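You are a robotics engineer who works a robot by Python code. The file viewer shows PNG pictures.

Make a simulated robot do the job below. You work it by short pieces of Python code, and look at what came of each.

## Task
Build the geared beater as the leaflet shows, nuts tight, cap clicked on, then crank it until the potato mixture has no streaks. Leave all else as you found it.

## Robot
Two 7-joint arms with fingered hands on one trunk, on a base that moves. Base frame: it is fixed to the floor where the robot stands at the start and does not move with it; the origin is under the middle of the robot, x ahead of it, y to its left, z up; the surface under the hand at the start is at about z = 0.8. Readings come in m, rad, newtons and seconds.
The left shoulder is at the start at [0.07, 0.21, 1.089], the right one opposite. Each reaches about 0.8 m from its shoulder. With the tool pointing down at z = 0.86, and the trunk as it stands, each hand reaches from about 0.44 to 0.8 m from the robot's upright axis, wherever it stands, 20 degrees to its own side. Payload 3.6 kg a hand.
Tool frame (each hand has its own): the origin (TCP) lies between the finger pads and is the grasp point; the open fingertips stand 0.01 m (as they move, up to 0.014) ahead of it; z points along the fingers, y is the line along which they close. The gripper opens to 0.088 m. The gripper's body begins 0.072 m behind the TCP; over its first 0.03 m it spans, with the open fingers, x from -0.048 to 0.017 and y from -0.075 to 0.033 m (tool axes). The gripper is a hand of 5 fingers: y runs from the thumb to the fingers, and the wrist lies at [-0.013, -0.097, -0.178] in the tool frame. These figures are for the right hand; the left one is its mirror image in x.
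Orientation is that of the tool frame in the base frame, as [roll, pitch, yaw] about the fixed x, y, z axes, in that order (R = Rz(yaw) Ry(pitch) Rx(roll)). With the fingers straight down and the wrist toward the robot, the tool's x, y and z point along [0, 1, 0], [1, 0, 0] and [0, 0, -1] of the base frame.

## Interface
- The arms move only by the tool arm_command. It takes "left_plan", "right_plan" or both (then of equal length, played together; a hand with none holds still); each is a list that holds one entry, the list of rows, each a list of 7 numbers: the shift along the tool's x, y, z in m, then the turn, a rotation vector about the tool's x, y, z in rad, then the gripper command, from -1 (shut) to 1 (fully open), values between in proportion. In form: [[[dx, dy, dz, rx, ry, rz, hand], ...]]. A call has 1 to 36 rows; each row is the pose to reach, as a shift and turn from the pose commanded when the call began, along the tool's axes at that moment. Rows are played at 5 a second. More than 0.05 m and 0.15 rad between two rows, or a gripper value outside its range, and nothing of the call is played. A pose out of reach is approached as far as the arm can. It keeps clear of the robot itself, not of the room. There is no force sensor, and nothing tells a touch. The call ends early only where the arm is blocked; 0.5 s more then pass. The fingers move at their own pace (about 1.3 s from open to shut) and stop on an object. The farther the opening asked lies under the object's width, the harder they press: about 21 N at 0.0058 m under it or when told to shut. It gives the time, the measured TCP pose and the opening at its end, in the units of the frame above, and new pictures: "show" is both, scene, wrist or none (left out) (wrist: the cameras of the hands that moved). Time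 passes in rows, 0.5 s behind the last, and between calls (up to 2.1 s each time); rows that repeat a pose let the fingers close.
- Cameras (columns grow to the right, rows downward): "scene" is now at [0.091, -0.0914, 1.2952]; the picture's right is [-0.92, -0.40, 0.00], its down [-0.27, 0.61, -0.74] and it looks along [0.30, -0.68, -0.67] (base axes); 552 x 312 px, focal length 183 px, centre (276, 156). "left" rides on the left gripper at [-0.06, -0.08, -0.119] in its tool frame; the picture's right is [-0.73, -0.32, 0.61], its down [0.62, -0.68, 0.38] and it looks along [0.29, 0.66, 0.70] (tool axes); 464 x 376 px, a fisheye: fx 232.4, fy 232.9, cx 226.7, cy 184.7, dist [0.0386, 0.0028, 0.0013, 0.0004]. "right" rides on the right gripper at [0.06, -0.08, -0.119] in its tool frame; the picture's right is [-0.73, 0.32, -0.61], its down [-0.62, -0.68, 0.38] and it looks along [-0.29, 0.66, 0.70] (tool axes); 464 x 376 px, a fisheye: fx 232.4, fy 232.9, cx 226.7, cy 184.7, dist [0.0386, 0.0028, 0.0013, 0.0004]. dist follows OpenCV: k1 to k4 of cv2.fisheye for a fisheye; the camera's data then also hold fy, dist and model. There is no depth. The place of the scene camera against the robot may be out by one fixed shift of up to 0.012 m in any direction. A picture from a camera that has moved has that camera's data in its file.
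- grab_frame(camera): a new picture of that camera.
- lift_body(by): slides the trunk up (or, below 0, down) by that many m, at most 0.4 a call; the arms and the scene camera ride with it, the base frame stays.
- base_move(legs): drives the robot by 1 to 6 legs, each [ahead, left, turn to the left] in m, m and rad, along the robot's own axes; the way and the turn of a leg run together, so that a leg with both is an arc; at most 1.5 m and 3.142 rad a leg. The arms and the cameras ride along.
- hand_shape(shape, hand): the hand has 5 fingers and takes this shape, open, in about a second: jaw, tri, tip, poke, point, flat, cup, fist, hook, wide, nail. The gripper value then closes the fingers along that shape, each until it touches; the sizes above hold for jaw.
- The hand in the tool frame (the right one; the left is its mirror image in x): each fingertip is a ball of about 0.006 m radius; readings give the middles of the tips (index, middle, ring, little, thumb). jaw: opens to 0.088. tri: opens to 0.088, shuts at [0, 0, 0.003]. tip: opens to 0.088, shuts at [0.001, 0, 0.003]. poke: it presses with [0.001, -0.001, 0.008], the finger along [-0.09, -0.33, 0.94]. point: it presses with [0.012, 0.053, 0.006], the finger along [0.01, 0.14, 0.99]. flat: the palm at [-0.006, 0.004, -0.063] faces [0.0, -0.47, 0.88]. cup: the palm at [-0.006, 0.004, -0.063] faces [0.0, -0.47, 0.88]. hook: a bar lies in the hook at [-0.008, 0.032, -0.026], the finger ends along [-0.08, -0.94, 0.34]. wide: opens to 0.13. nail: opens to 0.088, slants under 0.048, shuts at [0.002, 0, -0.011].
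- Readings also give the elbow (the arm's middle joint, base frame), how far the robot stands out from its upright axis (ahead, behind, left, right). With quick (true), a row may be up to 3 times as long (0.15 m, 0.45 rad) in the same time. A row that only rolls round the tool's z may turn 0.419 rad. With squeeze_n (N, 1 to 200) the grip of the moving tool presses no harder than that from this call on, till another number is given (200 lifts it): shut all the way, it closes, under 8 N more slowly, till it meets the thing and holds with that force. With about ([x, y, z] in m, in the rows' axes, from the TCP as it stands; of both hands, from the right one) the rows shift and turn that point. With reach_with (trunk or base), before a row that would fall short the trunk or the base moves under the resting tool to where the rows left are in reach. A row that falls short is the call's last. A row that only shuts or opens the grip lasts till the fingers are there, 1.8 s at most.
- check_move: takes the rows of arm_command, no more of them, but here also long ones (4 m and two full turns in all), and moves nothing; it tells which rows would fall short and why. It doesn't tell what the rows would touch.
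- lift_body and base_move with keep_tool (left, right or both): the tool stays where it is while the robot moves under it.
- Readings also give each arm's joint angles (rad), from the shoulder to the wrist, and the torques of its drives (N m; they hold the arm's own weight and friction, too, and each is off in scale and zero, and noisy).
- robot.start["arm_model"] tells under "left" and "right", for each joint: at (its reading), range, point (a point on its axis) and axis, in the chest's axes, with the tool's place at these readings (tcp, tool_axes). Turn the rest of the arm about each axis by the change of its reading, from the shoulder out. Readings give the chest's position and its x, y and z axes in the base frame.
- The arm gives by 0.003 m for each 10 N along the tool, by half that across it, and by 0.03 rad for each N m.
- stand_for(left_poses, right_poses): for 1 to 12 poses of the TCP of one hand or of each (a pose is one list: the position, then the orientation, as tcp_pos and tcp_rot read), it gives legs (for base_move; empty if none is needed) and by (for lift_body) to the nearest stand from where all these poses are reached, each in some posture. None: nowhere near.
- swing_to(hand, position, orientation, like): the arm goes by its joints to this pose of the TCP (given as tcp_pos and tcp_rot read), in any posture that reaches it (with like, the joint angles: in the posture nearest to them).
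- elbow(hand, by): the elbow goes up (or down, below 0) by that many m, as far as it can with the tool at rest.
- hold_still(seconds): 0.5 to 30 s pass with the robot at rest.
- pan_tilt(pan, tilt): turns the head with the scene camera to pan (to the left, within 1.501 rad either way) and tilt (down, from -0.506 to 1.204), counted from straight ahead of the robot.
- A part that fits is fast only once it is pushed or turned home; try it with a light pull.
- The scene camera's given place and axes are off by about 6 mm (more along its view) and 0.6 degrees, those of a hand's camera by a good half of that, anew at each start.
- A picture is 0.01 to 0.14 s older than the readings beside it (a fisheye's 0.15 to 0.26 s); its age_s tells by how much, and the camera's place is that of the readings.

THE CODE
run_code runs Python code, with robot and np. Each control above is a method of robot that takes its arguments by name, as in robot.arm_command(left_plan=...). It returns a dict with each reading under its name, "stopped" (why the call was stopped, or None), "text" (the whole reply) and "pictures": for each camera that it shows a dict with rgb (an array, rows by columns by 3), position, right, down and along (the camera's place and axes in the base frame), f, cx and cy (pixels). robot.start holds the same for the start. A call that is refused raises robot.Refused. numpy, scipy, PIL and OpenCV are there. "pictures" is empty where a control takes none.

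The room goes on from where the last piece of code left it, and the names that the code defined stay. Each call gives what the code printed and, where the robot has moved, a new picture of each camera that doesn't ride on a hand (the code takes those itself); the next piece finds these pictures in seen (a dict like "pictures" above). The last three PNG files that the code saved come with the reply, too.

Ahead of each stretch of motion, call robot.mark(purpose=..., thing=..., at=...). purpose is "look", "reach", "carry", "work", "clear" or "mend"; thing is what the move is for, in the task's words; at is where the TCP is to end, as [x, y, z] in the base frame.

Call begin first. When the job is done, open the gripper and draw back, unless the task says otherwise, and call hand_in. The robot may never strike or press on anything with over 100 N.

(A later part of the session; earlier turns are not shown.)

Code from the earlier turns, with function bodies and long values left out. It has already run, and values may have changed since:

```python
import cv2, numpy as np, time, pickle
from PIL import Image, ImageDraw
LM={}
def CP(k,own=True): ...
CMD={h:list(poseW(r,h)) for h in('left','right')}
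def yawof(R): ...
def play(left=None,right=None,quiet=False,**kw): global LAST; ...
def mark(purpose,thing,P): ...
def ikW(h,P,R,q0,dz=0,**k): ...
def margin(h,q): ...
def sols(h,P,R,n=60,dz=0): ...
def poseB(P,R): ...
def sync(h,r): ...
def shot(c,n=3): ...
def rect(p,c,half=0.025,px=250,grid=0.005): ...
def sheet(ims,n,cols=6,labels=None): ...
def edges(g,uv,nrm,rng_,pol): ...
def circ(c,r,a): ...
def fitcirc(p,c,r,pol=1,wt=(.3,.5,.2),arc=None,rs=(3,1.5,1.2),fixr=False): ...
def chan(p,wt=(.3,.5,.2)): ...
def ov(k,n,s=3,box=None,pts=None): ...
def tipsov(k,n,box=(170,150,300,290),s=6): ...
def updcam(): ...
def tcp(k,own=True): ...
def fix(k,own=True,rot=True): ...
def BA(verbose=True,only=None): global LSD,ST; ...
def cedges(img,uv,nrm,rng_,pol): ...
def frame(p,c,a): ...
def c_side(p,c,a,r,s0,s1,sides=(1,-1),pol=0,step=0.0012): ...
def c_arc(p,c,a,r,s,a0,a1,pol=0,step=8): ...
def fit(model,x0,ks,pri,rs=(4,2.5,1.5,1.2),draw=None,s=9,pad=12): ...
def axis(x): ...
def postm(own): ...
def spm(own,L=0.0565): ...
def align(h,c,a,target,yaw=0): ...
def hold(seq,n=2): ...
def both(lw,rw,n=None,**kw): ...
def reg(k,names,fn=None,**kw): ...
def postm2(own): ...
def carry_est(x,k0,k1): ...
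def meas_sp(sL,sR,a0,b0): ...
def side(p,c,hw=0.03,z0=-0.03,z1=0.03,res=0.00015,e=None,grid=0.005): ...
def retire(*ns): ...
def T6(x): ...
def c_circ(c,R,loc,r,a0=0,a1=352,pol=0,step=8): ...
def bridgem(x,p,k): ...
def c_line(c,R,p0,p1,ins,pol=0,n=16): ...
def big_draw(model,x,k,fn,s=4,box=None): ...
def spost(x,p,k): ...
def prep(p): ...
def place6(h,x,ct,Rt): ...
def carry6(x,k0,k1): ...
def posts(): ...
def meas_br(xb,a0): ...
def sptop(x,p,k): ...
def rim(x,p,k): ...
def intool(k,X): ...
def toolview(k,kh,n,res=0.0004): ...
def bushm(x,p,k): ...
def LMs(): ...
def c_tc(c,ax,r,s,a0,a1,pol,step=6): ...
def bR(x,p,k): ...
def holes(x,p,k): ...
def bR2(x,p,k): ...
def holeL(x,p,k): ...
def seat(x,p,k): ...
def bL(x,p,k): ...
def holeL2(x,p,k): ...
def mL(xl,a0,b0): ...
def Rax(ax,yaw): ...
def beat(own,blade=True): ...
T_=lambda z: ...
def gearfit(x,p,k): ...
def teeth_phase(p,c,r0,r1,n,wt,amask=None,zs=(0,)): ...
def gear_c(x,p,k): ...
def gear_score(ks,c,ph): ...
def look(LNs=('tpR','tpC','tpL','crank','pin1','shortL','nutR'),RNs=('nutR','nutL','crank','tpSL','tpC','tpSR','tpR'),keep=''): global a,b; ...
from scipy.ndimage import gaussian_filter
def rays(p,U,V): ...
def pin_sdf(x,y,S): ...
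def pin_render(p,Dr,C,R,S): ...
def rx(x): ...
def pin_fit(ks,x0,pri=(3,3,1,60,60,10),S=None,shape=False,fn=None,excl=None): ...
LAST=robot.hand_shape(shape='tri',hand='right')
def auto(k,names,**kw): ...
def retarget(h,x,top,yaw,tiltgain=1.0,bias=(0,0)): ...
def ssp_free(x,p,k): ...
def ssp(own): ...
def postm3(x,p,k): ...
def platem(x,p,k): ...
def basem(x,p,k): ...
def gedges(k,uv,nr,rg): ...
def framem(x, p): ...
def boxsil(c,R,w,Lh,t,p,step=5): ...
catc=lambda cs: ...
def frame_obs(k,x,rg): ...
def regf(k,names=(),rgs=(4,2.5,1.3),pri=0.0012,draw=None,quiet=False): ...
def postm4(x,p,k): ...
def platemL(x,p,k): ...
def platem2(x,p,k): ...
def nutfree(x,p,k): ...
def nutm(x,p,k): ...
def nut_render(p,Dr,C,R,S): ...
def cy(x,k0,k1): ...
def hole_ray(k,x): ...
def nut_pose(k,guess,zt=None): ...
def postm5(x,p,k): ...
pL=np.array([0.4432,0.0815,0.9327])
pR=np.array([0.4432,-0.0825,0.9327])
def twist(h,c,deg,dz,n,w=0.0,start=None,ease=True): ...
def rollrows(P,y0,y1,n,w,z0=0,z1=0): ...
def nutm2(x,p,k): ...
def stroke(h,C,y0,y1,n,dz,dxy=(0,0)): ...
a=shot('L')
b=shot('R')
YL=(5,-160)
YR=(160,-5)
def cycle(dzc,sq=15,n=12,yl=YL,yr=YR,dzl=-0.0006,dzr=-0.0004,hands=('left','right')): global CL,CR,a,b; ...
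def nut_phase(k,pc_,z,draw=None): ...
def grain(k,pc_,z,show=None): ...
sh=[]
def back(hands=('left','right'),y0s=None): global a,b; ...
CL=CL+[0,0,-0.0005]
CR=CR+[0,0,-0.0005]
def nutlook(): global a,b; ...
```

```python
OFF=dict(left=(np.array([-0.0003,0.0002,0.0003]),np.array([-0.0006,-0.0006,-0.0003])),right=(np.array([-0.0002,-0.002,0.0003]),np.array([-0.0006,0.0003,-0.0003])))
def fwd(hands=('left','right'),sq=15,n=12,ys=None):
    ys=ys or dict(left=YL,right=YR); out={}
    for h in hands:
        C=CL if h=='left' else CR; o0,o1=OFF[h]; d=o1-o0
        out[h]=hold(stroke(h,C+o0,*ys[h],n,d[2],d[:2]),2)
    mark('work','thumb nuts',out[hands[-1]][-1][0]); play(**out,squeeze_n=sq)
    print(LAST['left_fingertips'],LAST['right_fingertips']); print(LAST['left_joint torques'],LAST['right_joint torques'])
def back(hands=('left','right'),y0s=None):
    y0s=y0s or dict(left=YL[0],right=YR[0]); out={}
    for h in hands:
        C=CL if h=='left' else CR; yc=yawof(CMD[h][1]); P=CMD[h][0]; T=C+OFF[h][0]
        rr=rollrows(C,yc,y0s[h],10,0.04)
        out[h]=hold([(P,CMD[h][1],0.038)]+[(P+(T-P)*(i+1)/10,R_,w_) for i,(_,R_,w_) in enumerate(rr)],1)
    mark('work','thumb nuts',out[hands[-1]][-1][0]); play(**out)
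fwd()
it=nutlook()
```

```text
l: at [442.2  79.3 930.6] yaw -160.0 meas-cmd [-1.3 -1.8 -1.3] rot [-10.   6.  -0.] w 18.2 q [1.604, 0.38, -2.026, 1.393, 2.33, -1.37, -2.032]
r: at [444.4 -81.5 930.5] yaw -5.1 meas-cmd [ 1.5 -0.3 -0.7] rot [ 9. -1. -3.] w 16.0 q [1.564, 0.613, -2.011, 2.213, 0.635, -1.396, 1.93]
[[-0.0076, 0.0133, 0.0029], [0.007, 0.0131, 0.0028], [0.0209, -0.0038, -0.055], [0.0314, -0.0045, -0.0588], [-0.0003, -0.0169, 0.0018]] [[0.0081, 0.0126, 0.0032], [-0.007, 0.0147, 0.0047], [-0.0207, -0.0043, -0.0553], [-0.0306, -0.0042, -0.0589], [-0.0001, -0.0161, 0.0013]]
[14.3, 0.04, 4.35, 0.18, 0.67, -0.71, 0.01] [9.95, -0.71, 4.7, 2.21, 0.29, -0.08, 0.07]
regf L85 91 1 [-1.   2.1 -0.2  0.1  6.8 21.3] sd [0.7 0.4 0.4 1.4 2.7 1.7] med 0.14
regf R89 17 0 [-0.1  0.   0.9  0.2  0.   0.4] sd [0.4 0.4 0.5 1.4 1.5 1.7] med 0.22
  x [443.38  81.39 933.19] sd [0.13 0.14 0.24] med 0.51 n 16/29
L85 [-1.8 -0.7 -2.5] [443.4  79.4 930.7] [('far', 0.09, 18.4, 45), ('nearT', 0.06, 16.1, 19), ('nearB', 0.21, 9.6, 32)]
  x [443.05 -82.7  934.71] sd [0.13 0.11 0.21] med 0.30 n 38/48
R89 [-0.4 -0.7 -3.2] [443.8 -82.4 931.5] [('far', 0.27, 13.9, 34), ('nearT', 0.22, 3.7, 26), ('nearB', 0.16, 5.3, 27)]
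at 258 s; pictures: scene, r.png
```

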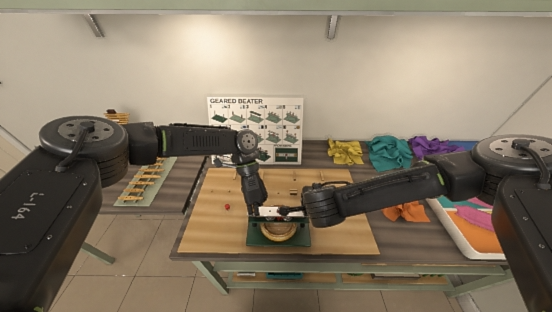

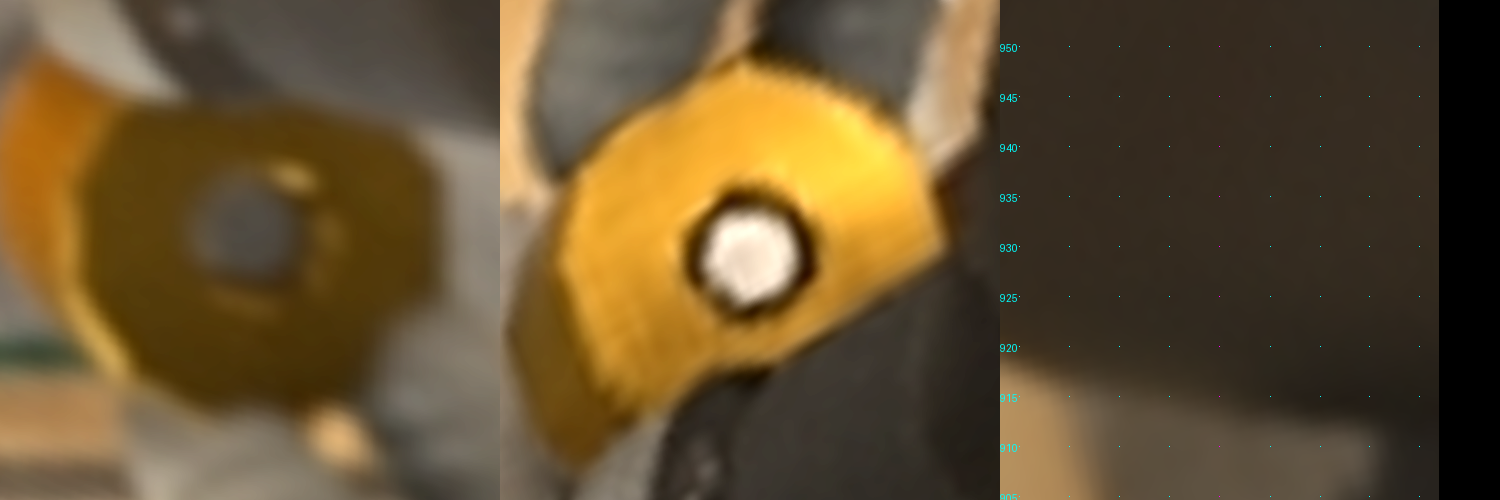

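```python
def protr(k,pc_):
    p=CP(k); c=np.r_[pc_[:2],0.933]
    d,r,e,n=fitcirc(p,c,0.0032,-1,(0,0,1),rs=(3,1.5,1.2))
    h,r2,e2,n2=fitcirc(p,d,0.0045,1,(1,0,-1),rs=(2.5,1.5,1.2))
    v=c-p['position']; hv=np.linalg.norm(v[:2]); u=v[:2]/hv
    return 'post above nut %.2f (lat %.2f) r %.2f %.2f e %.2f %.2f'%(((d-h)[:2]@u)*(-v[2]/hv)*1e3,np.cross(u,(d-h)[:2])*1e3,r*1e3,r2*1e3,e,e2)
for k in ['R82','R83','R84','R85','R86','R88','R89','L84']: print('R nut',k,protr(k,pR))
for k in ['L77','L79','L80','L81','L82','R86','L84','L85','R89']: print('L nut',k,protr(k,pL))
sheet([side(CP(k),pL,0.02,-0.022,0.018,res=0.0001) for k in ['R86','R89']]+[side(CP(k),pR,0.02,-0.022,0.018,res=0.0001) for k in ['R86','R89']],'r.png',4)
```

```text
R nut R82 post above nut -1.44 (lat -0.01) r 2.97 4.38 e 0.18 0.20
R nut R83 post above nut -2.59 (lat 0.35) r 3.26 4.13 e 0.38 0.25
R nut R84 post above nut -1.31 (lat 0.01) r 3.08 4.43 e 0.08 0.12
R nut R85 post above nut -0.97 (lat -0.03) r 3.03 4.42 e 0.18 0.13
R nut R86 post above nut -0.39 (lat -0.00) r 3.04 4.46 e 0.14 0.16
R nut R88 post above nut 0.03 (lat 0.31) r 2.90 3.75 e 0.10 0.28
R nut R89 post above nut -0.07 (lat 0.00) r 3.06 4.44 e 0.16 0.13
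R nut L84 post above nut -0.32 (lat 0.05) r 3.13 4.19 e 0.08 0.10
L nut L77 post above nut -1.69 (lat 0.07) r 2.55 4.11 e 0.26 0.14
L nut L79 post above nut -1.00 (lat 0.02) r 3.10 4.37 e 0.10 0.23
L nut L80 post above nut -0.49 (lat 0.03) r 2.81 3.52 e 0.17 0.18
L nut L81 post above nut -0.30 (lat -0.07) r 2.80 3.56 e 0.20 0.17
L nut L82 post above nut -0.06 (lat -0.02) r 2.93 3.46 e 0.27 0.16
L nut R86 post above nut -0.46 (lat -0.10) r 2.98 4.20 e 0.09 0.16
L nut L84 post above nut -0.26 (lat -0.07) r 3.08 4.29 e 0.08 0.14
L nut L85 post above nut -0.81 (lat 0.17) r 3.53 3.67 e 0.29 0.26
L nut R89 post above nut -3.09 (lat 2.75) r 2.42 3.93 e 0.29 0.22
at 258 s; pictures: r.png
```

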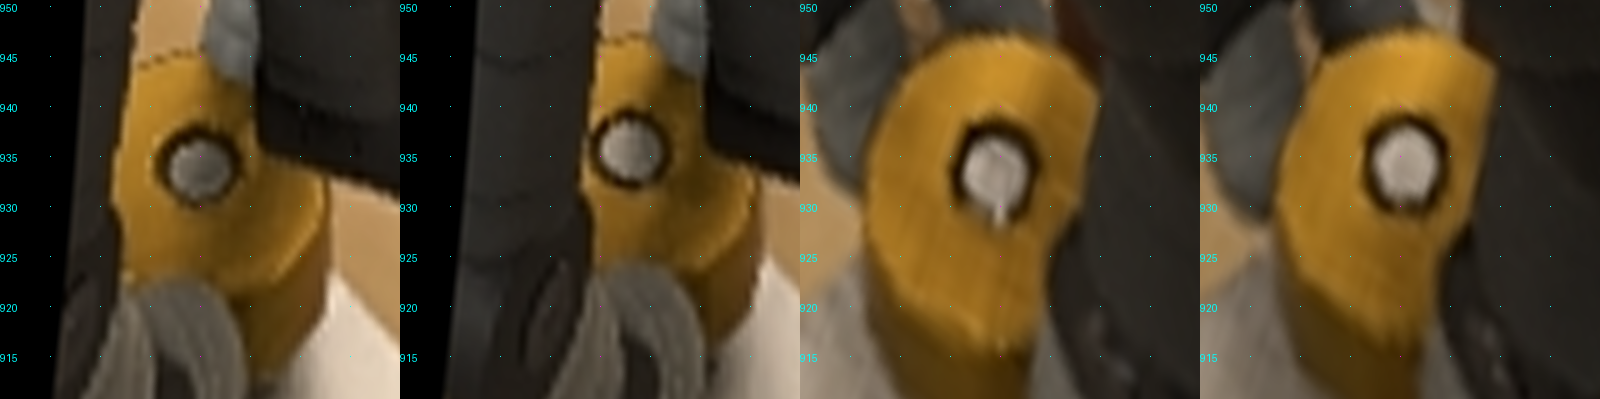

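```python
OFF['left']=(OFF['left'][0],np.array([-0.0004,0.0003,-0.0003]))
def nutcycle(dz=-0.0004,sq=15,**kw):
    global CL,CR,a,b
    CL=CL+[0,0,dz]; CR=CR+[0,0,dz]
    back(**{k:v for k,v in kw.items() if k=='hands'})
    a1=shot('L'); b1=shot('R'); regf(a1,[],pri=0.002,quiet=True); regf(b1,[],pri=0.002,quiet=True)
    print('  open:',a1,'L',protr(a1,pL),nut_phase(a1,pL,0.9335)); print('  open:',b1,'R',protr(a1,pR),nut_phase(b1,pR,0.9335))
    for k,p_ in((a1,pL),(b1,pR)): print('  in tool',intool(k,np.r_[p_[:2],0.9328]))
    fwd(sq=sq,**kw)
    a=shot('L'); b=shot('R'); regf(a,[],pri=0.002); regf(b,[],pri=0.002)
    print('  end:',b,'R',protr(b,pR))
    sheet([side(CP(k),p_,0.02,-0.022,0.018,res=0.0001) for k,p_ in[(a1,pL),(b1,pR),(a,pL),(b,pL),(b,pR)]],'r.png',4)
nutcycle()
```

```text
l: at [442.2  80.6 931.4] yaw 5.1 meas-cmd [-1.7 -1.3 -0.7] rot [-10.  -2.   1.] w 40.1 q [1.573, 0.564, -2.021, 2.189, 0.648, -1.382, 1.941]
r: at [441.2 -84.3 930.4] yaw 160.1 meas-cmd [-2.1 -0.9 -1. ] rot [9. 7. 2.] w 40.5 q [1.606, 0.429, -2.033, 1.421, 2.321, -1.365, -2.037]
  open: L86 L post above nut 0.00 (lat 0.03) r 3.05 4.23 e 0.05 0.13 [('far', 0.1, 14.9, 63), ('nearT', 0.19, 17.9, 34), ('nearB', 0.07, 18.3, 49)]
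  open: R90 R post above nut -0.06 (lat -0.32) r 2.97 4.24 e 0.14 0.13 [('far', 0.18, 0.4, 53), ('nearT', 0.3, 9.9, 26), ('nearB', 0.03, 3.9, 35)]
  in tool [ 0.4  0.1 -0.5]
  in tool [ 0.2 -0.7 -0.6]
l: at [444.9  81.7 930.4] yaw -159.8 meas-cmd [ 1.1 -0.4 -1.1] rot [-9. -8.  3.] w 19.7 q [1.581, 0.391, -2.004, 1.393, 2.293, -1.367, -2.026]
r: at [443.3 -81.7 929.7] yaw -5.1 meas-cmd [ 0.3 -0.5 -1.1] rot [12. -0. -2.] w 20.0 q [1.527, 0.62, -1.993, 2.203, 0.611, -1.398, 1.916]
[[-0.0081, 0.0149, 0.0027], [0.0075, 0.0164, 0.0031], [0.0212, -0.004, -0.055], [0.0306, -0.0052, -0.0591], [-0.0012, -0.0151, 0.0024]] [[0.0081, 0.0135, 0.0033], [-0.0075, 0.0159, 0.0021], [-0.021, -0.0036, -0.0549], [-0.031, -0.0041, -0.0586], [0.0003, -0.0166, 0.0026]]
[14.75, -0.97, 5.39, 0.32, 0.6, 0.24, -0.09] [9.79, -1.49, 6.08, 2.62, -0.15, 0.3, 0.16]
regf L87 94 0 [ 0.1  1.9 -0.2  1.1 10.1 15.5] sd [0.7 0.6 0.6 2.7 2.6 1.5] med 0.09
regf R91 22 0 [-0.6 -1.2  1.5 -1.8 -0.6 14.2] sd [0.7 1.3 0.6 4.3 3.7 2.6] med 0.08
  end: R91 R post above nut 0.46 (lat 0.05) r 3.09 4.48 e 0.10 0.14
at 268 s; pictures: scene, r.png
```

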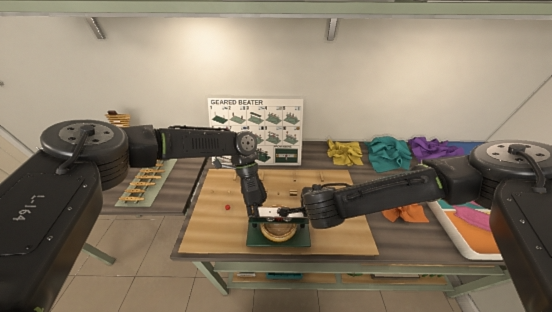

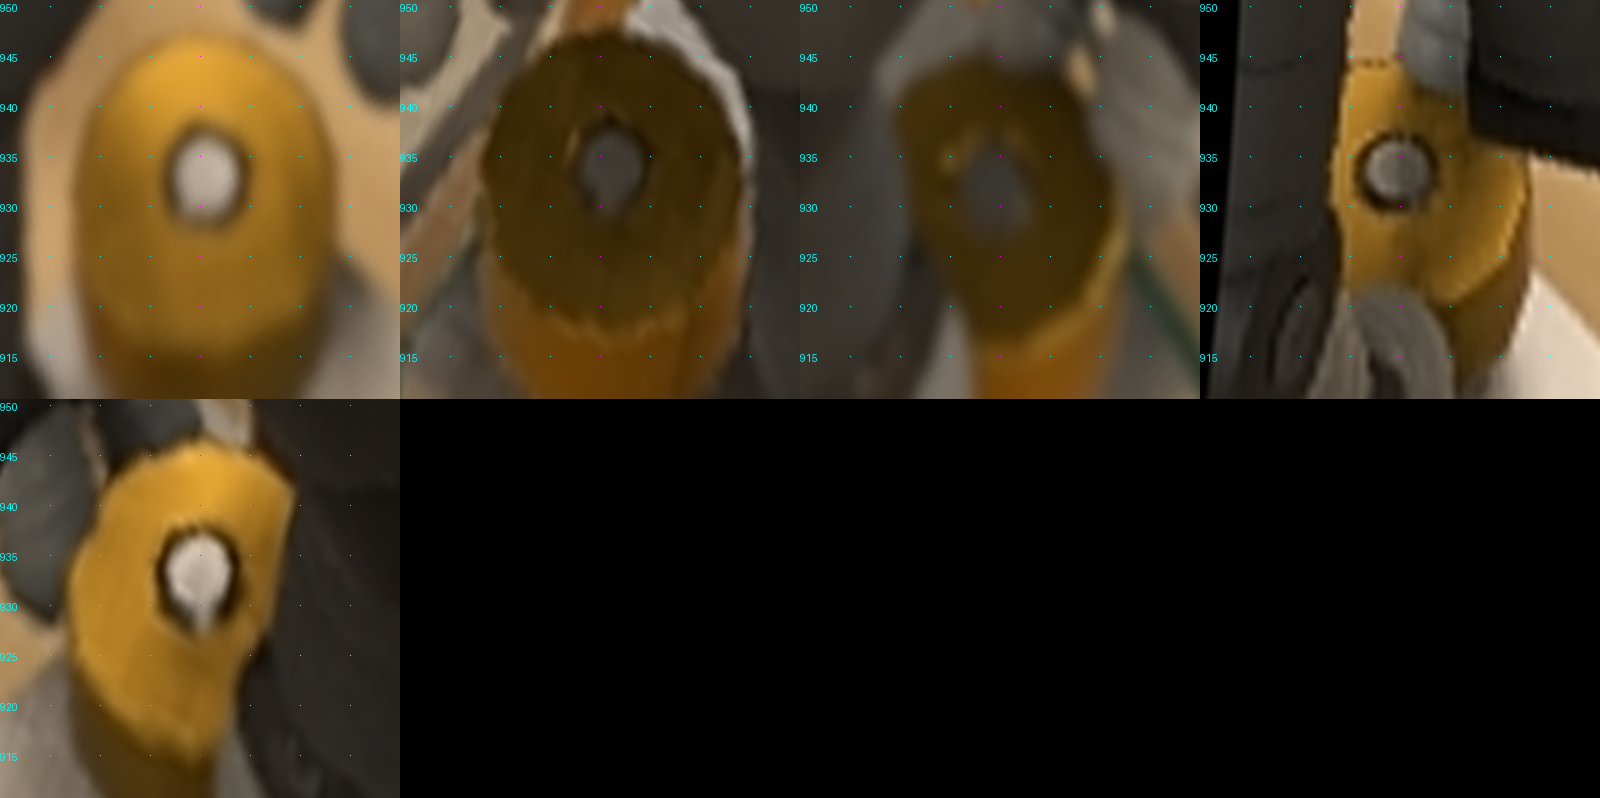

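```python
nutcycle(dz=-0.0006,sq=18)
```

```text
l: at [442.8  81.6 929.4] yaw 5.1 meas-cmd [-1.  -0.4 -2.1] rot [-9. -1.  2.] w 40.3 q [1.536, 0.572, -2.0, 2.183, 0.625, -1.395, 1.925]
r: at [442.1 -84.4 930.1] yaw 160.2 meas-cmd [-1.3 -0.9 -0.7] rot [ 5. -0.  3.] w 38.6 q [1.6, 0.429, -2.039, 1.422, 2.313, -1.354, -2.04]
  open: L88 L post above nut 0.13 (lat -0.04) r 3.06 4.26 e 0.06 0.17 [('far', 0.17, 8.7, 63), ('nearT', 0.13, 10.1, 36), ('nearB', 0.07, 13.0, 51)]
  open: R92 R post above nut 0.26 (lat -0.37) r 3.01 4.37 e 0.09 0.17 [('far', 0.2, 14.3, 60), ('nearT', 0.08, 21.0, 26), ('nearB', 0.06, 10.6, 31)]
  in tool [-0.7  0.2 -2. ]
  in tool [ 0.1 -0.8 -1.7]
l: at [444.9  79.3 929.3] yaw -159.7 meas-cmd [ 1.1 -2.7 -1.6] rot [-10.  -7.   6.] w 19.9 q [1.595, 0.38, -2.03, 1.388, 2.321, -1.354, -2.039]
r: at [443.3 -83.5 930.1] yaw -4.8 meas-cmd [ 0.3 -2.3 -0.1] rot [ 8. -1.  3.] w 18.9 q [1.518, 0.625, -1.988, 2.213, 0.604, -1.408, 1.911]
[[-0.0065, 0.0154, 0.0023], [0.0072, 0.0142, 0.0019], [0.0207, -0.004, -0.0551], [0.0311, -0.0035, -0.0587], [0.0005, -0.0149, 0.0015]] [[0.0068, 0.0157, 0.0033], [-0.0082, 0.0154, 0.0028], [-0.0205, -0.0037, -0.0551], [-0.0316, -0.0055, -0.0591], [0.0007, -0.015, 0.0023]]
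[12.6, -0.18, 3.87, 1.33, 0.96, -1.43, 0.24] [10.29, -1.08, 6.69, 1.36, -0.59, 0.25, 0.22]
regf L89 95 0 [ 2.2  0.3 -0.8  0.2  6.3 -0.4] sd [0.7 0.6 0.6 2.6 2.9 1.5] med 0.13
regf R93 28 0 [ 0.3  0.6 -0.1  0.5 -0.7  3. ] sd [0.7 1.  0.6 3.5 3.7 2.3] med 0.14
  end: R93 R post above nut 0.82 (lat 0.05) r 3.01 4.41 e 0.13 0.13
at 277 s; pictures: scene, r.png
```

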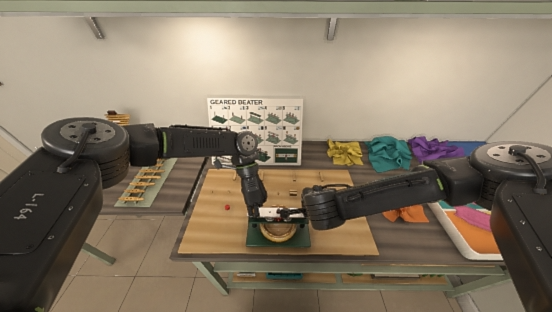

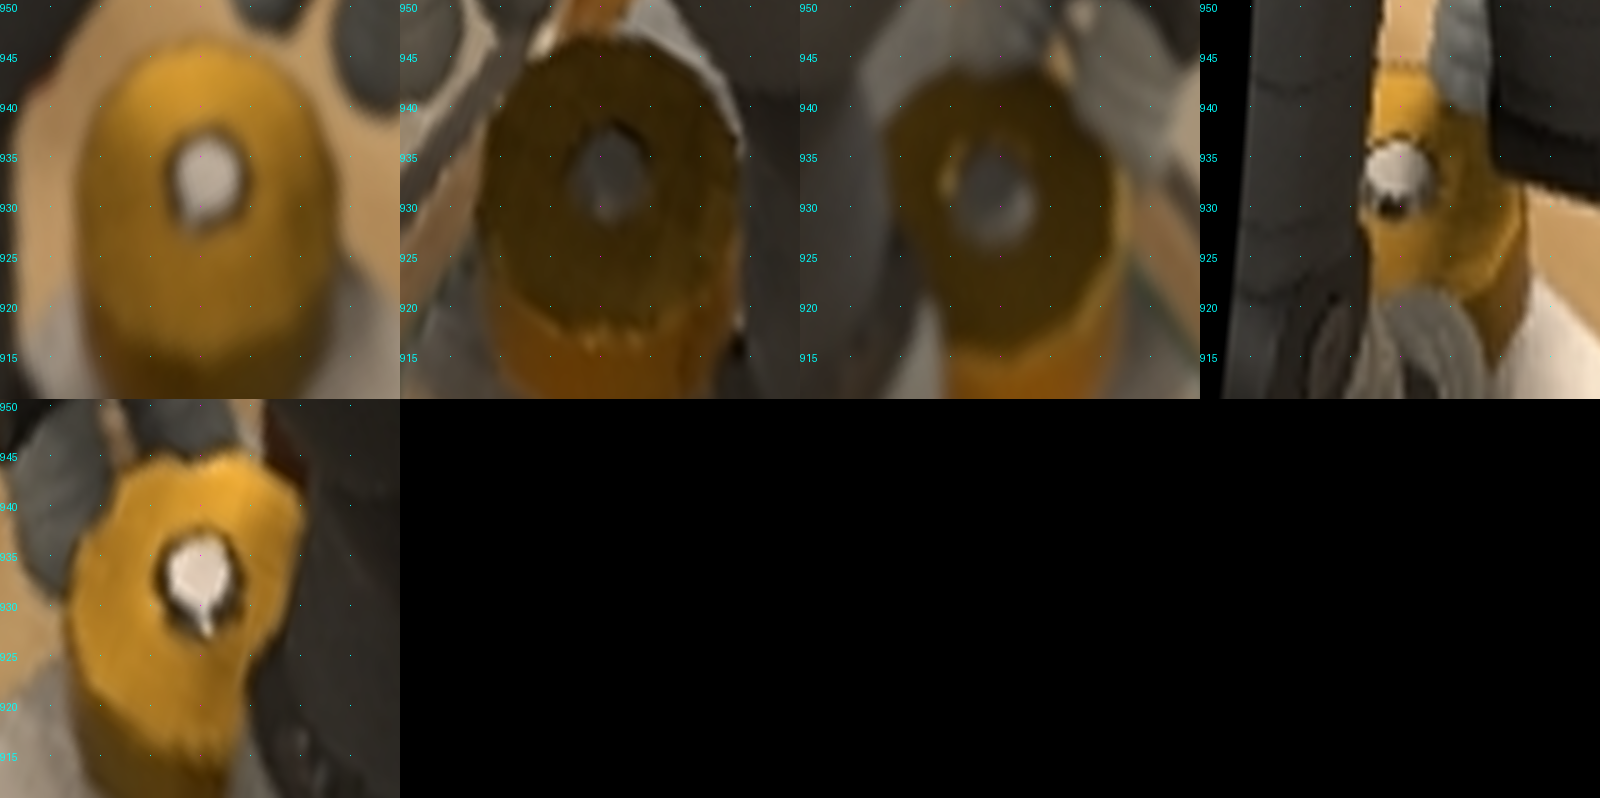

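```python
OFF['left']=(OFF['left'][0],np.array([-0.0008,0.0005,-0.0002])); OFF['right']=(OFF['right'][0],np.array([-0.0006,0.0006,-0.0002]))
nutcycle(dz=-0.001,sq=21)
```

```text
l: at [443.2  81.  930.4] yaw 5.5 meas-cmd [-0.6 -1.  -0.1] rot [-7. -2.  8.] w 40.5 q [1.536, 0.571, -1.991, 2.183, 0.632, -1.405, 1.923]
r: at [442.1 -85.2 929.5] yaw 159.8 meas-cmd [-1.3 -1.7 -0.3] rot [ 4.  0. -3.] w 39.9 q [1.6, 0.436, -2.03, 1.424, 2.309, -1.361, -2.033]
  open: L90 L post above nut 0.56 (lat 0.02) r 3.08 4.32 e 0.11 0.22 [('far', 0.13, 1.3, 64), ('nearT', 0.15, 9.0, 21), ('nearB', 0.12, 29.0, 52)]
  open: R94 R post above nut 0.52 (lat -0.30) r 3.33 4.65 e 0.15 0.20 [('far', 0.18, 27.0, 61), ('nearT', 0.28, 1.5, 19), ('nearB', 0.31, 0.2, 43)]
  in tool [-1.1  1.3 -2.5]
  in tool [-1.2  0.2 -1.2]
l: at [444.7  81.5 927.8] yaw -159.8 meas-cmd [ 1.4 -0.7 -2.2] rot [-15.   5.   4.] w 19.0 q [1.593, 0.382, -2.028, 1.388, 2.328, -1.361, -2.042]
r: at [444.6 -79.4 928.6] yaw -5.1 meas-cmd [ 1.6  1.5 -0.7] rot [11. -6. -3.] w 16.6 q [1.524, 0.618, -1.988, 2.206, 0.607, -1.407, 1.92]
[[-0.0074, 0.0151, 0.0034], [0.0089, 0.0142, 0.0023], [0.0207, -0.0042, -0.0547], [0.0312, -0.005, -0.0591], [0.0003, -0.0152, 0.0018]] [[0.0064, 0.0131, 0.0031], [-0.0059, 0.0151, 0.0026], [-0.0211, -0.0038, -0.0551], [-0.031, -0.0052, -0.0589], [-0.0008, -0.0156, 0.002]]
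[13.23, -0.19, 4.03, 1.25, 0.96, -1.22, 0.11] [8.93, 1.26, 3.35, 1.43, 0.52, -0.95, -0.06]
regf L91 95 0 [ 1.4  0.1 -0.6  2.4  7.2 12.5] sd [0.7 0.6 0.7 2.9 2.6 1.5] med 0.09
regf R95 26 0 [ 0.3  0.2  0.7 -0.4 -1.1 10.2] sd [0.7 1.  0.6 3.4 3.8 2.3] med 0.09
  end: R95 R post above nut 1.14 (lat 0.03) r 2.93 4.35 e 0.14 0.20
at 287 s; pictures: scene, r.png
```

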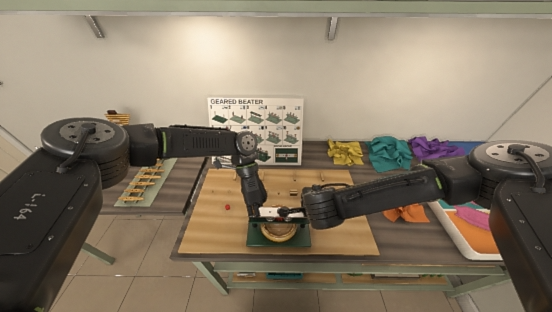

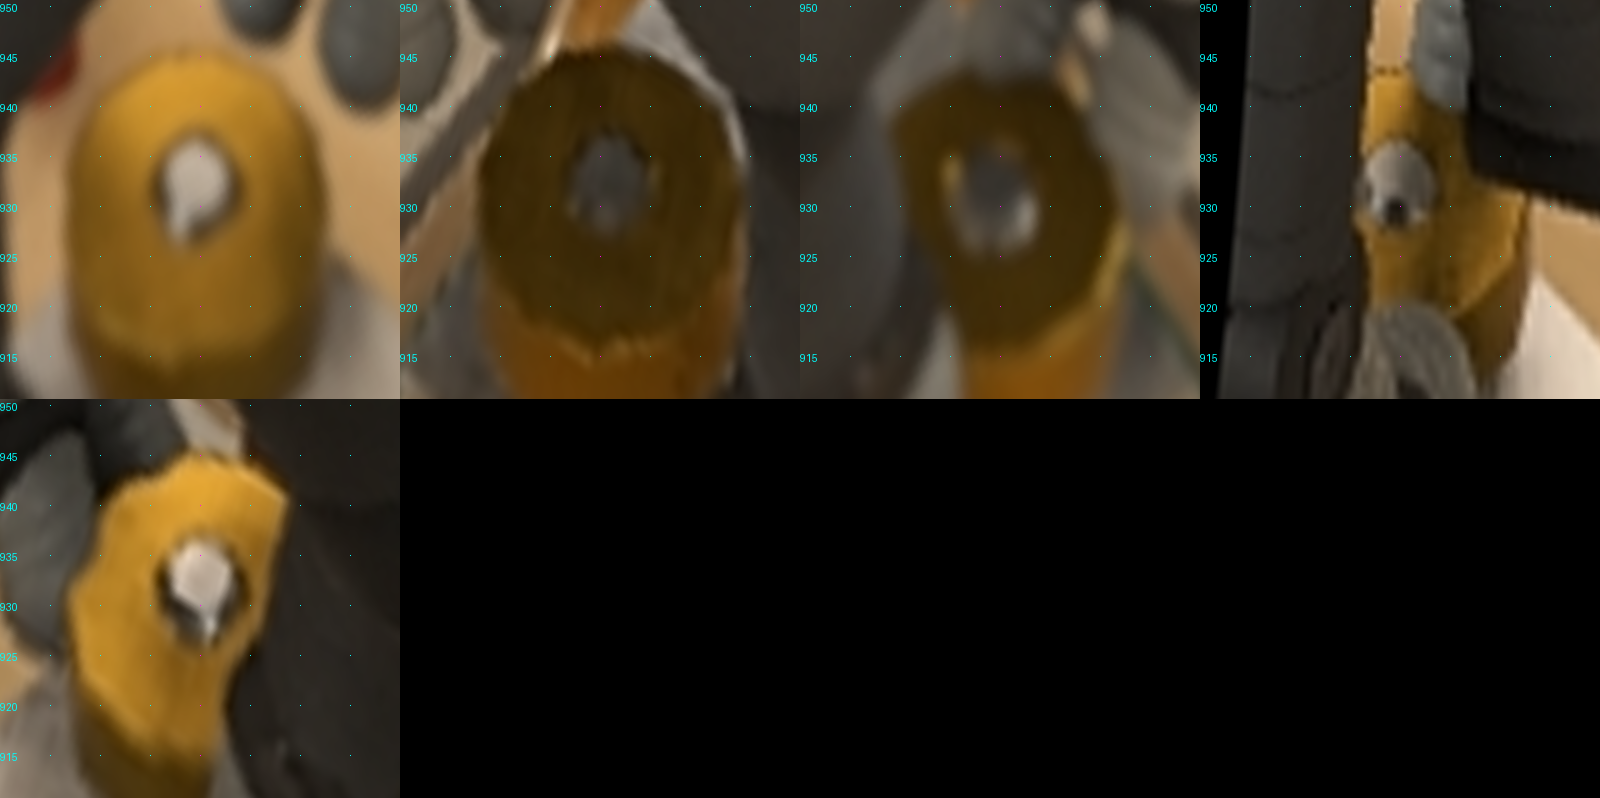

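```python
OFF['right']=(np.array([0.0,-0.0014,0.0003]),np.array([-0.0008,0.0,-0.0002]))
nutcycle(dz=-0.0008,sq=21)
```

```text
l: at [442.   80.2 929.1] yaw 5.1 meas-cmd [-1.8 -1.7 -0.6] rot [-6. -1.  1.] w 38.9 q [1.531, 0.571, -1.991, 2.178, 0.628, -1.398, 1.918]
r: at [443.2 -84.8 928.9] yaw 160.2 meas-cmd [-0.4 -1.9 -0.1] rot [ 7. -3.  3.] w 40.4 q [1.595, 0.429, -2.03, 1.417, 2.306, -1.361, -2.037]
  open: L92 L post above nut 1.11 (lat -0.02) r 3.05 4.35 e 0.11 0.29 [('far', 0.03, 13.3, 60), ('nearT', 0.1, 10.1, 23), ('nearB', 0.09, 15.7, 52)]
  open: R96 R post above nut 1.02 (lat -0.40) r 3.15 4.52 e 0.20 0.11 [('far', 0.01, 9.6, 50), ('nearT', 0.05, 24.1, 16), ('nearB', 0.05, 27.5, 47)]
  in tool [-0.7  1.4 -3.5]
  in tool [ 0.3 -0.2 -3.4]
l: at [441.7  80.5 927.1] yaw -160.0 meas-cmd [-1.7 -1.7 -2.1] rot [-7. -2. -0.] w 16.3 q [1.595, 0.38, -2.035, 1.393, 2.323, -1.356, -2.04]
r: at [442.6 -83.7 928.8] yaw -4.7 meas-cmd [-0.2 -2.2  0.3] rot [12. -5.  4.] w 18.8 q [1.525, 0.625, -1.993, 2.21, 0.607, -1.398, 1.909]
[[-0.0082, 0.012, 0.0037], [0.0083, 0.0134, 0.0018], [0.021, -0.0035, -0.0552], [0.0308, -0.0047, -0.0593], [-0.0035, -0.0163, 0.0021]] [[0.0069, 0.0162, 0.0036], [-0.0079, 0.0156, 0.0021], [-0.0204, -0.0042, -0.0555], [-0.0316, -0.0049, -0.0588], [0.0004, -0.0154, 0.0012]]
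[14.67, -1.47, 6.0, 0.09, 0.98, 0.26, -0.13] [10.51, -2.32, 6.6, 2.49, -0.41, 0.83, 0.26]
regf L93 96 0 [-0.8  1.  -0.2  1.1  9.  27.2] sd [0.6 0.6 0.6 2.7 2.5 1.5] med 0.10
regf R97 26 0 [-1.9 -0.5 -0.5 -1.4 -1.2 19.4] sd [0.8 1.1 0.5 3.8 4.1 2.6] med 0.10
  end: R97 R post above nut 1.79 (lat 0.07) r 2.98 4.43 e 0.09 0.19
at 296 s; pictures: scene, r.png
```

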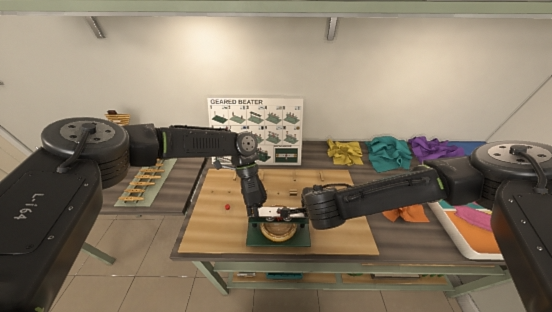

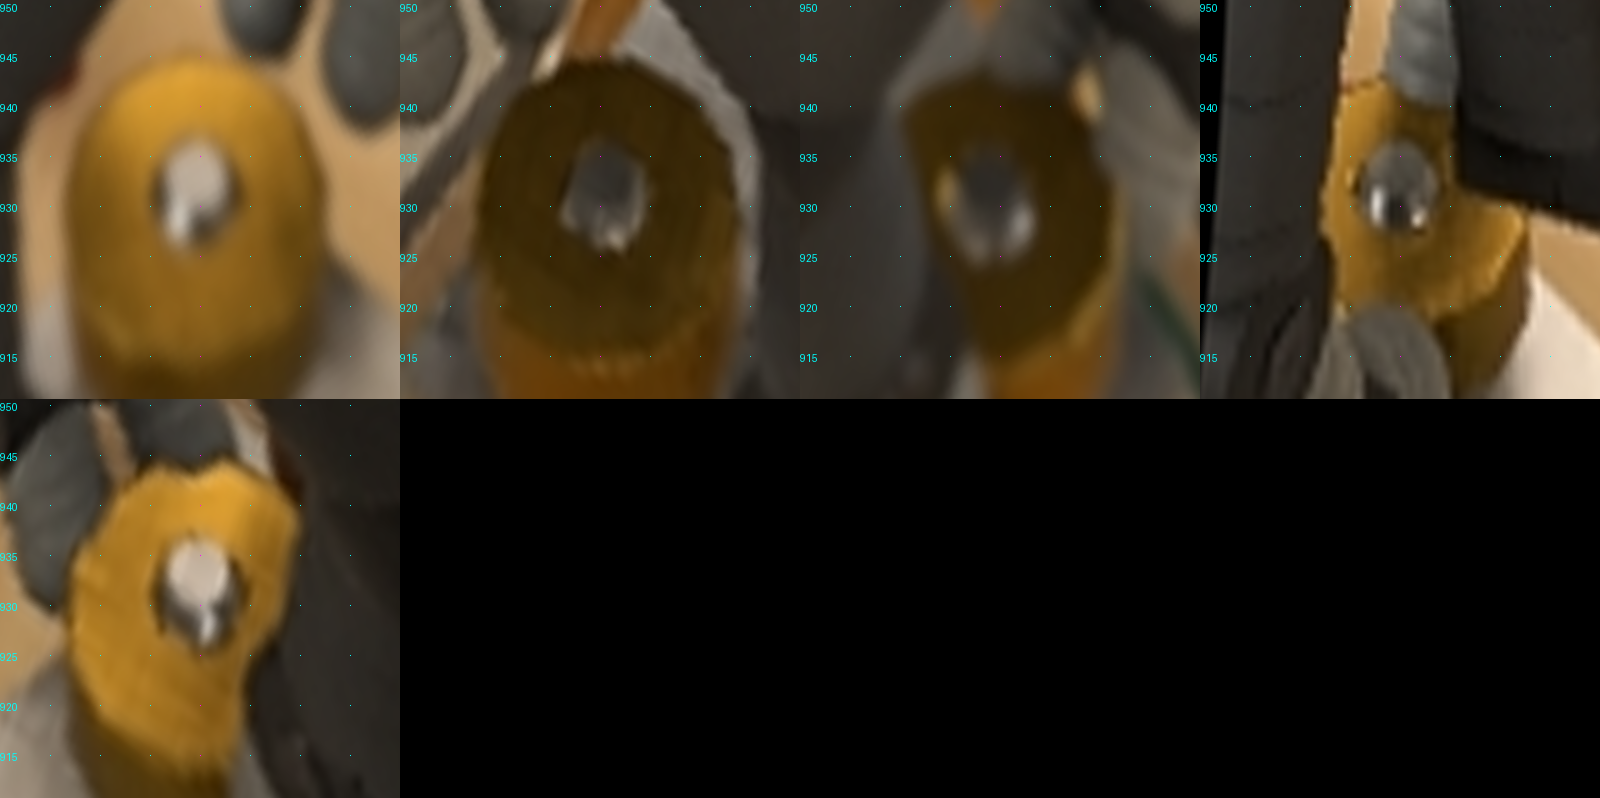

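```python
ims=[ov('R65',None,10,(300,0,350,40),{}),ov('R65',None,6,(225,0,315,70),{}),ov('R65',None,6,(60,0,140,45),{}),side(CP('R59'),np.array([0.4753,-0.1449,0.82]),0.024,-0.02,0.02,res=0.0001),side(CP('L57'),np.array([0.5884,0.1258,0.82]),0.024,-0.02,0.02,res=0.0001),side(CP('R51'),np.array([0.5884,0.1258,0.82]),0.024,-0.02,0.02,res=0.0001),side(CP('R52'),np.array([0.5884,0.1258,0.82]),0.024,-0.02,0.02,res=0.0001),side(CP('L92'),np.r_[pR[:2],0.925],0.024,-0.02,0.02,res=0.0001)]
sheet(ims,'r.png',3)
sheet([ov('L92',None,2,pts={'nutL':LM['nutL']-[0,0,.015],'nutR':LM['nutR']-[0,0,.015]}),ov('R97',None,2,pts={'nutL':LM['nutL']-[0,0,.015],'nutR':LM['nutR']-[0,0,.015]})],'ab.png',2)
```

```text
at 296 s; pictures: r.png, ab.png
```

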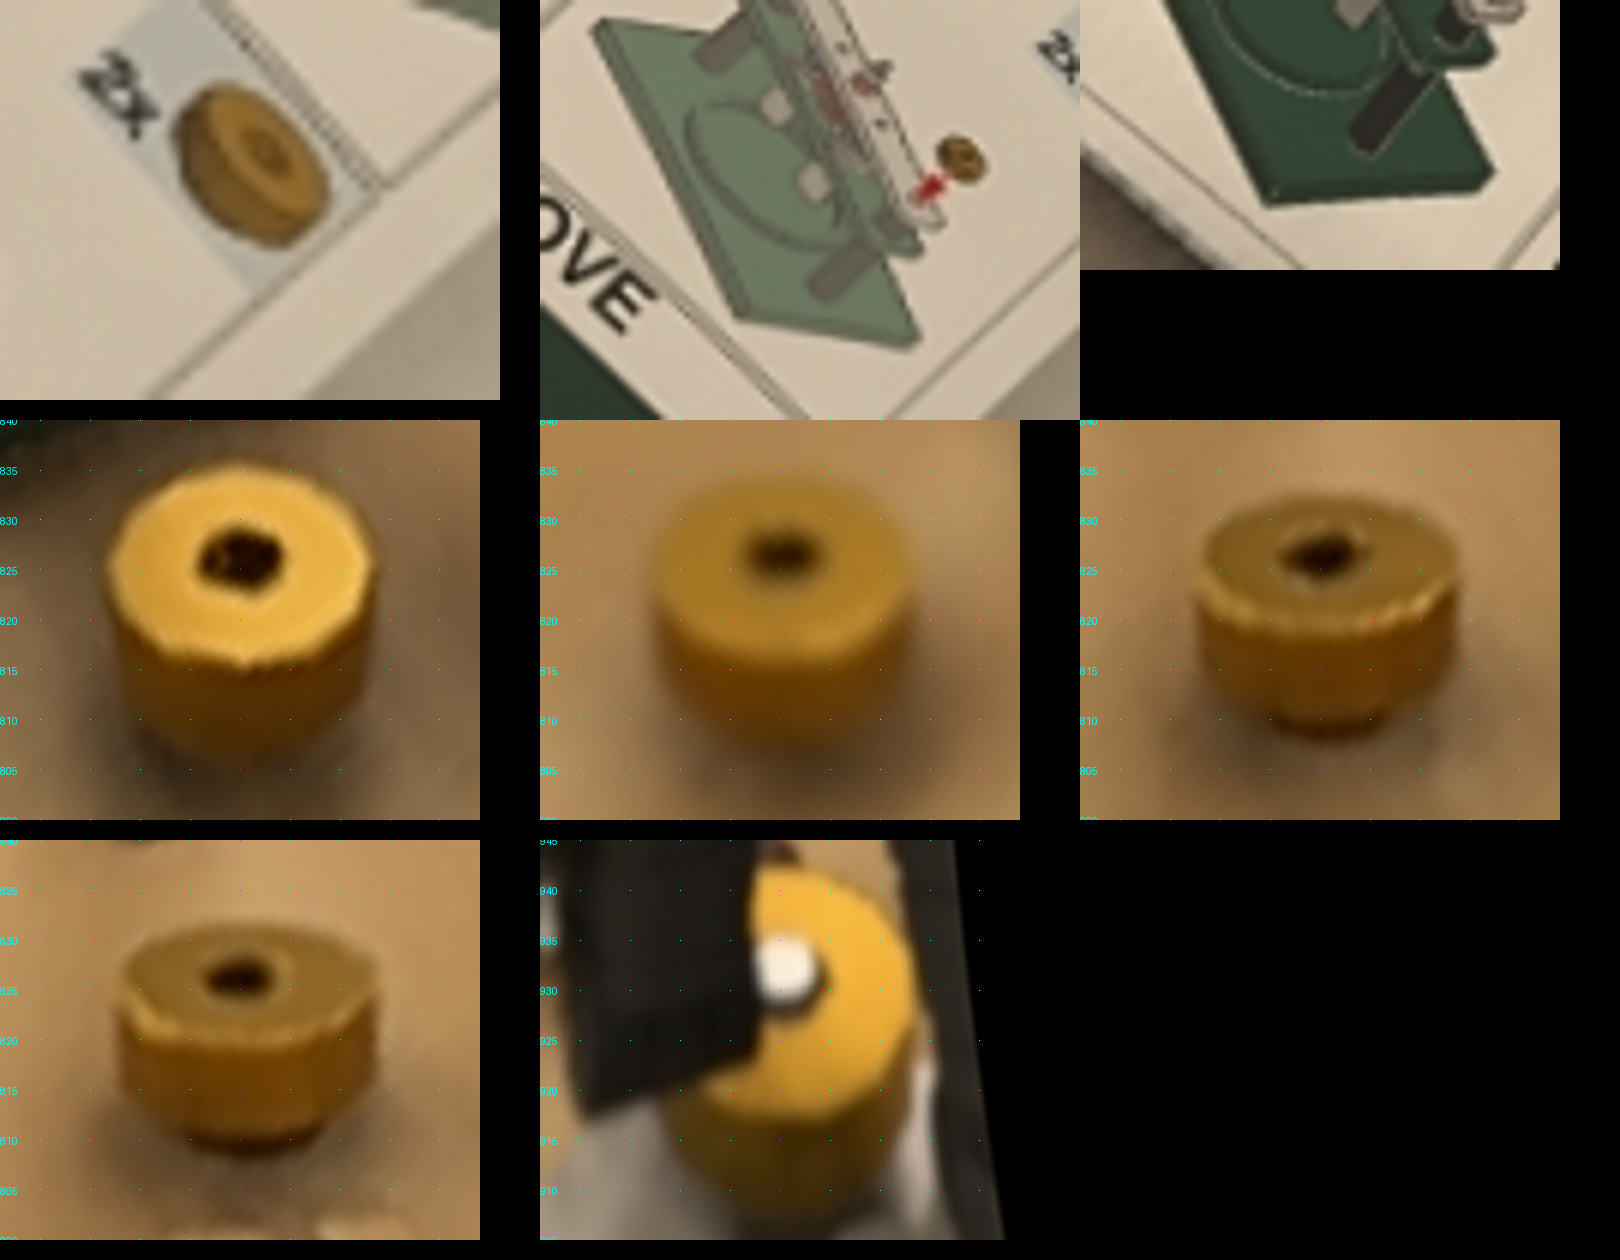

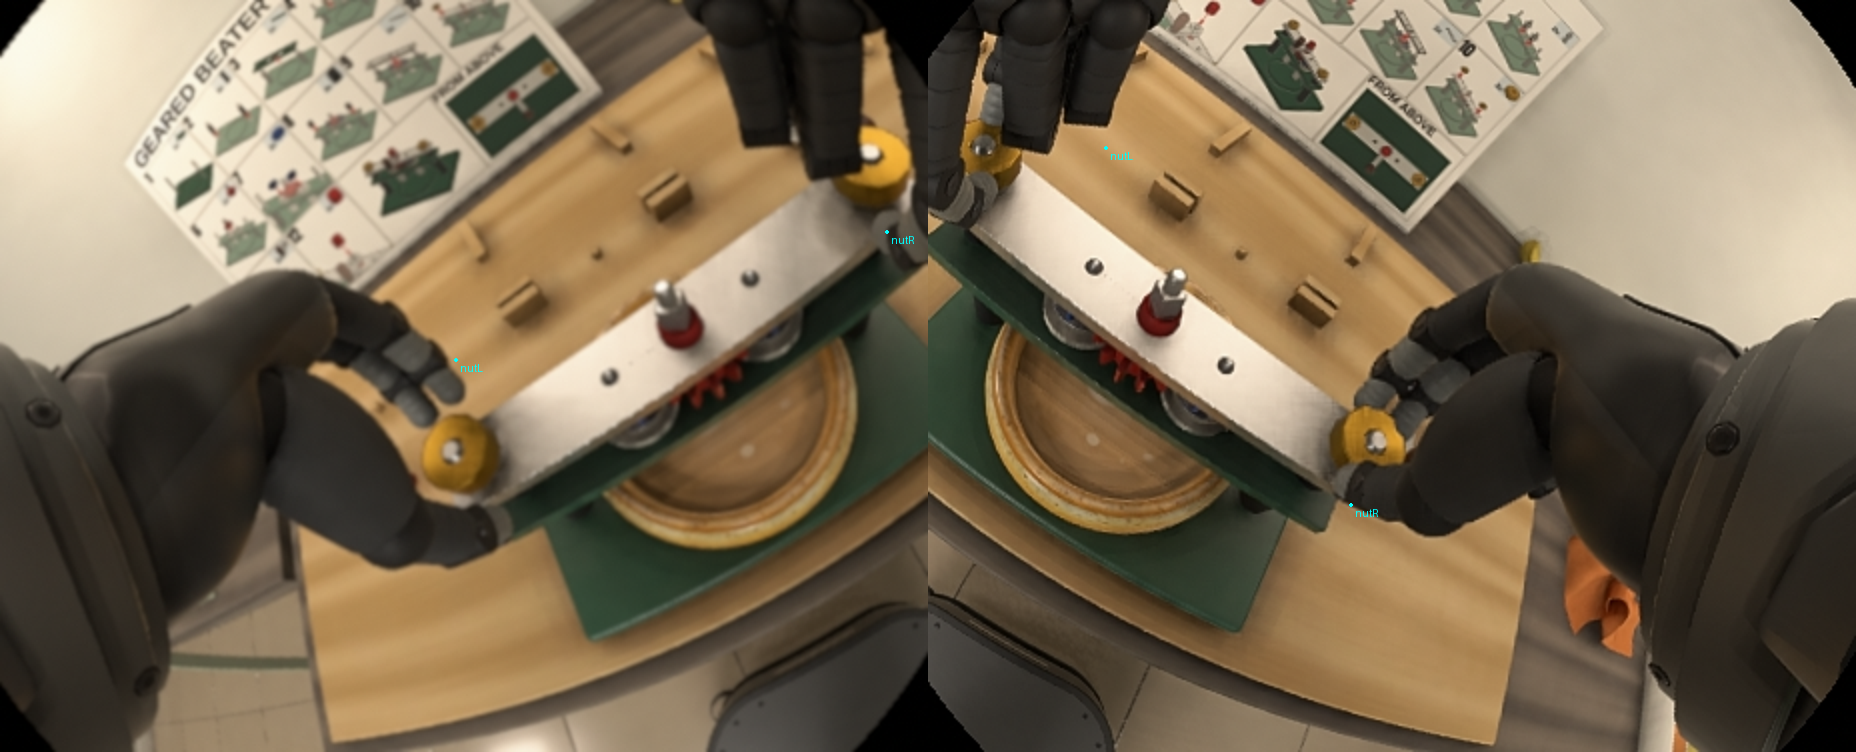

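```python
OFF['right']=(np.array([0.0,-0.0014,-0.0002]),np.array([-0.0008,0.0002,-0.0005])); OFF['left']=(np.array([0.0003,0.0003,0.0003]),np.array([-0.0004,0.0005,0.0002]))
nutcycle(dz=-0.0003,sq=21)
```

```text
l: at [443.4  81.1 927. ] yaw 5.1 meas-cmd [-1.1 -0.9 -2.4] rot [-6. -2.  2.] w 40.2 q [1.531, 0.565, -2.0, 2.175, 0.621, -1.398, 1.925]
r: at [443.2 -83.3 928. ] yaw 160.1 meas-cmd [-0.4 -0.4 -0.2] rot [6. 1. 1.] w 40.2 q [1.595, 0.429, -2.03, 1.419, 2.307, -1.36, -2.037]
  open: L94 L post above nut 1.56 (lat 0.03) r 3.07 4.46 e 0.09 0.39 [('far', 0.03, 2.4, 59), ('nearT', 0.06, 3.2, 27), ('nearB', 0.1, 29.7, 52)]
  open: R98 R post above nut 1.41 (lat -0.40) r 3.24 4.70 e 0.18 0.34 [('far', 0.04, 14.0, 50), ('nearB', 0.13, 8.4, 42)]
  in tool [-0.9 -0.  -5.8]
  in tool [ 0.2 -0.2 -3.4]
l: at [443.6  79.5 927.2] yaw -159.7 meas-cmd [-0.2 -2.7 -2.1] rot [-13.  -1.   5.] w 17.4 q [1.585, 0.386, -2.012, 1.391, 2.311, -1.363, -2.028]
r: at [443.6 -80.1 927.9] yaw -4.6 meas-cmd [ 0.9  1.2 -0. ] rot [ 7. -2.  7.] w 18.7 q [1.527, 0.614, -1.991, 2.206, 0.613, -1.403, 1.913]
[[-0.0075, 0.0152, 0.0027], [0.0083, 0.0136, 0.0013], [0.0209, -0.004, -0.0548], [0.0307, -0.0051, -0.0593], [-0.0038, -0.0157, 0.0017]] [[0.008, 0.0113, 0.0016], [-0.0061, 0.0164, 0.0021], [-0.0223, -0.0042, -0.055], [-0.0307, -0.0049, -0.0595], [-0.003, -0.0147, 0.0011]]
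[14.62, 1.85, 3.54, 1.25, 0.64, -2.07, 0.12] [10.15, 1.82, 3.69, 0.47, 0.03, -1.06, 0.14]
regf L95 95 0 [ 0.4  0.9 -1.   1.1 10.3 13.4] sd [0.7 0.6 0.6 2.7 2.6 1.5] med 0.10
regf R99 25 0 [ 1.2 -0.1  0.3 -0.3 -0.8  2.8] sd [0.7 0.9 0.5 3.3 3.7 2.2] med 0.12
  end: R99 R post above nut 2.17 (lat 0.03) r 3.14 4.51 e 0.17 0.23
at 305 s; pictures: scene, r.png
```

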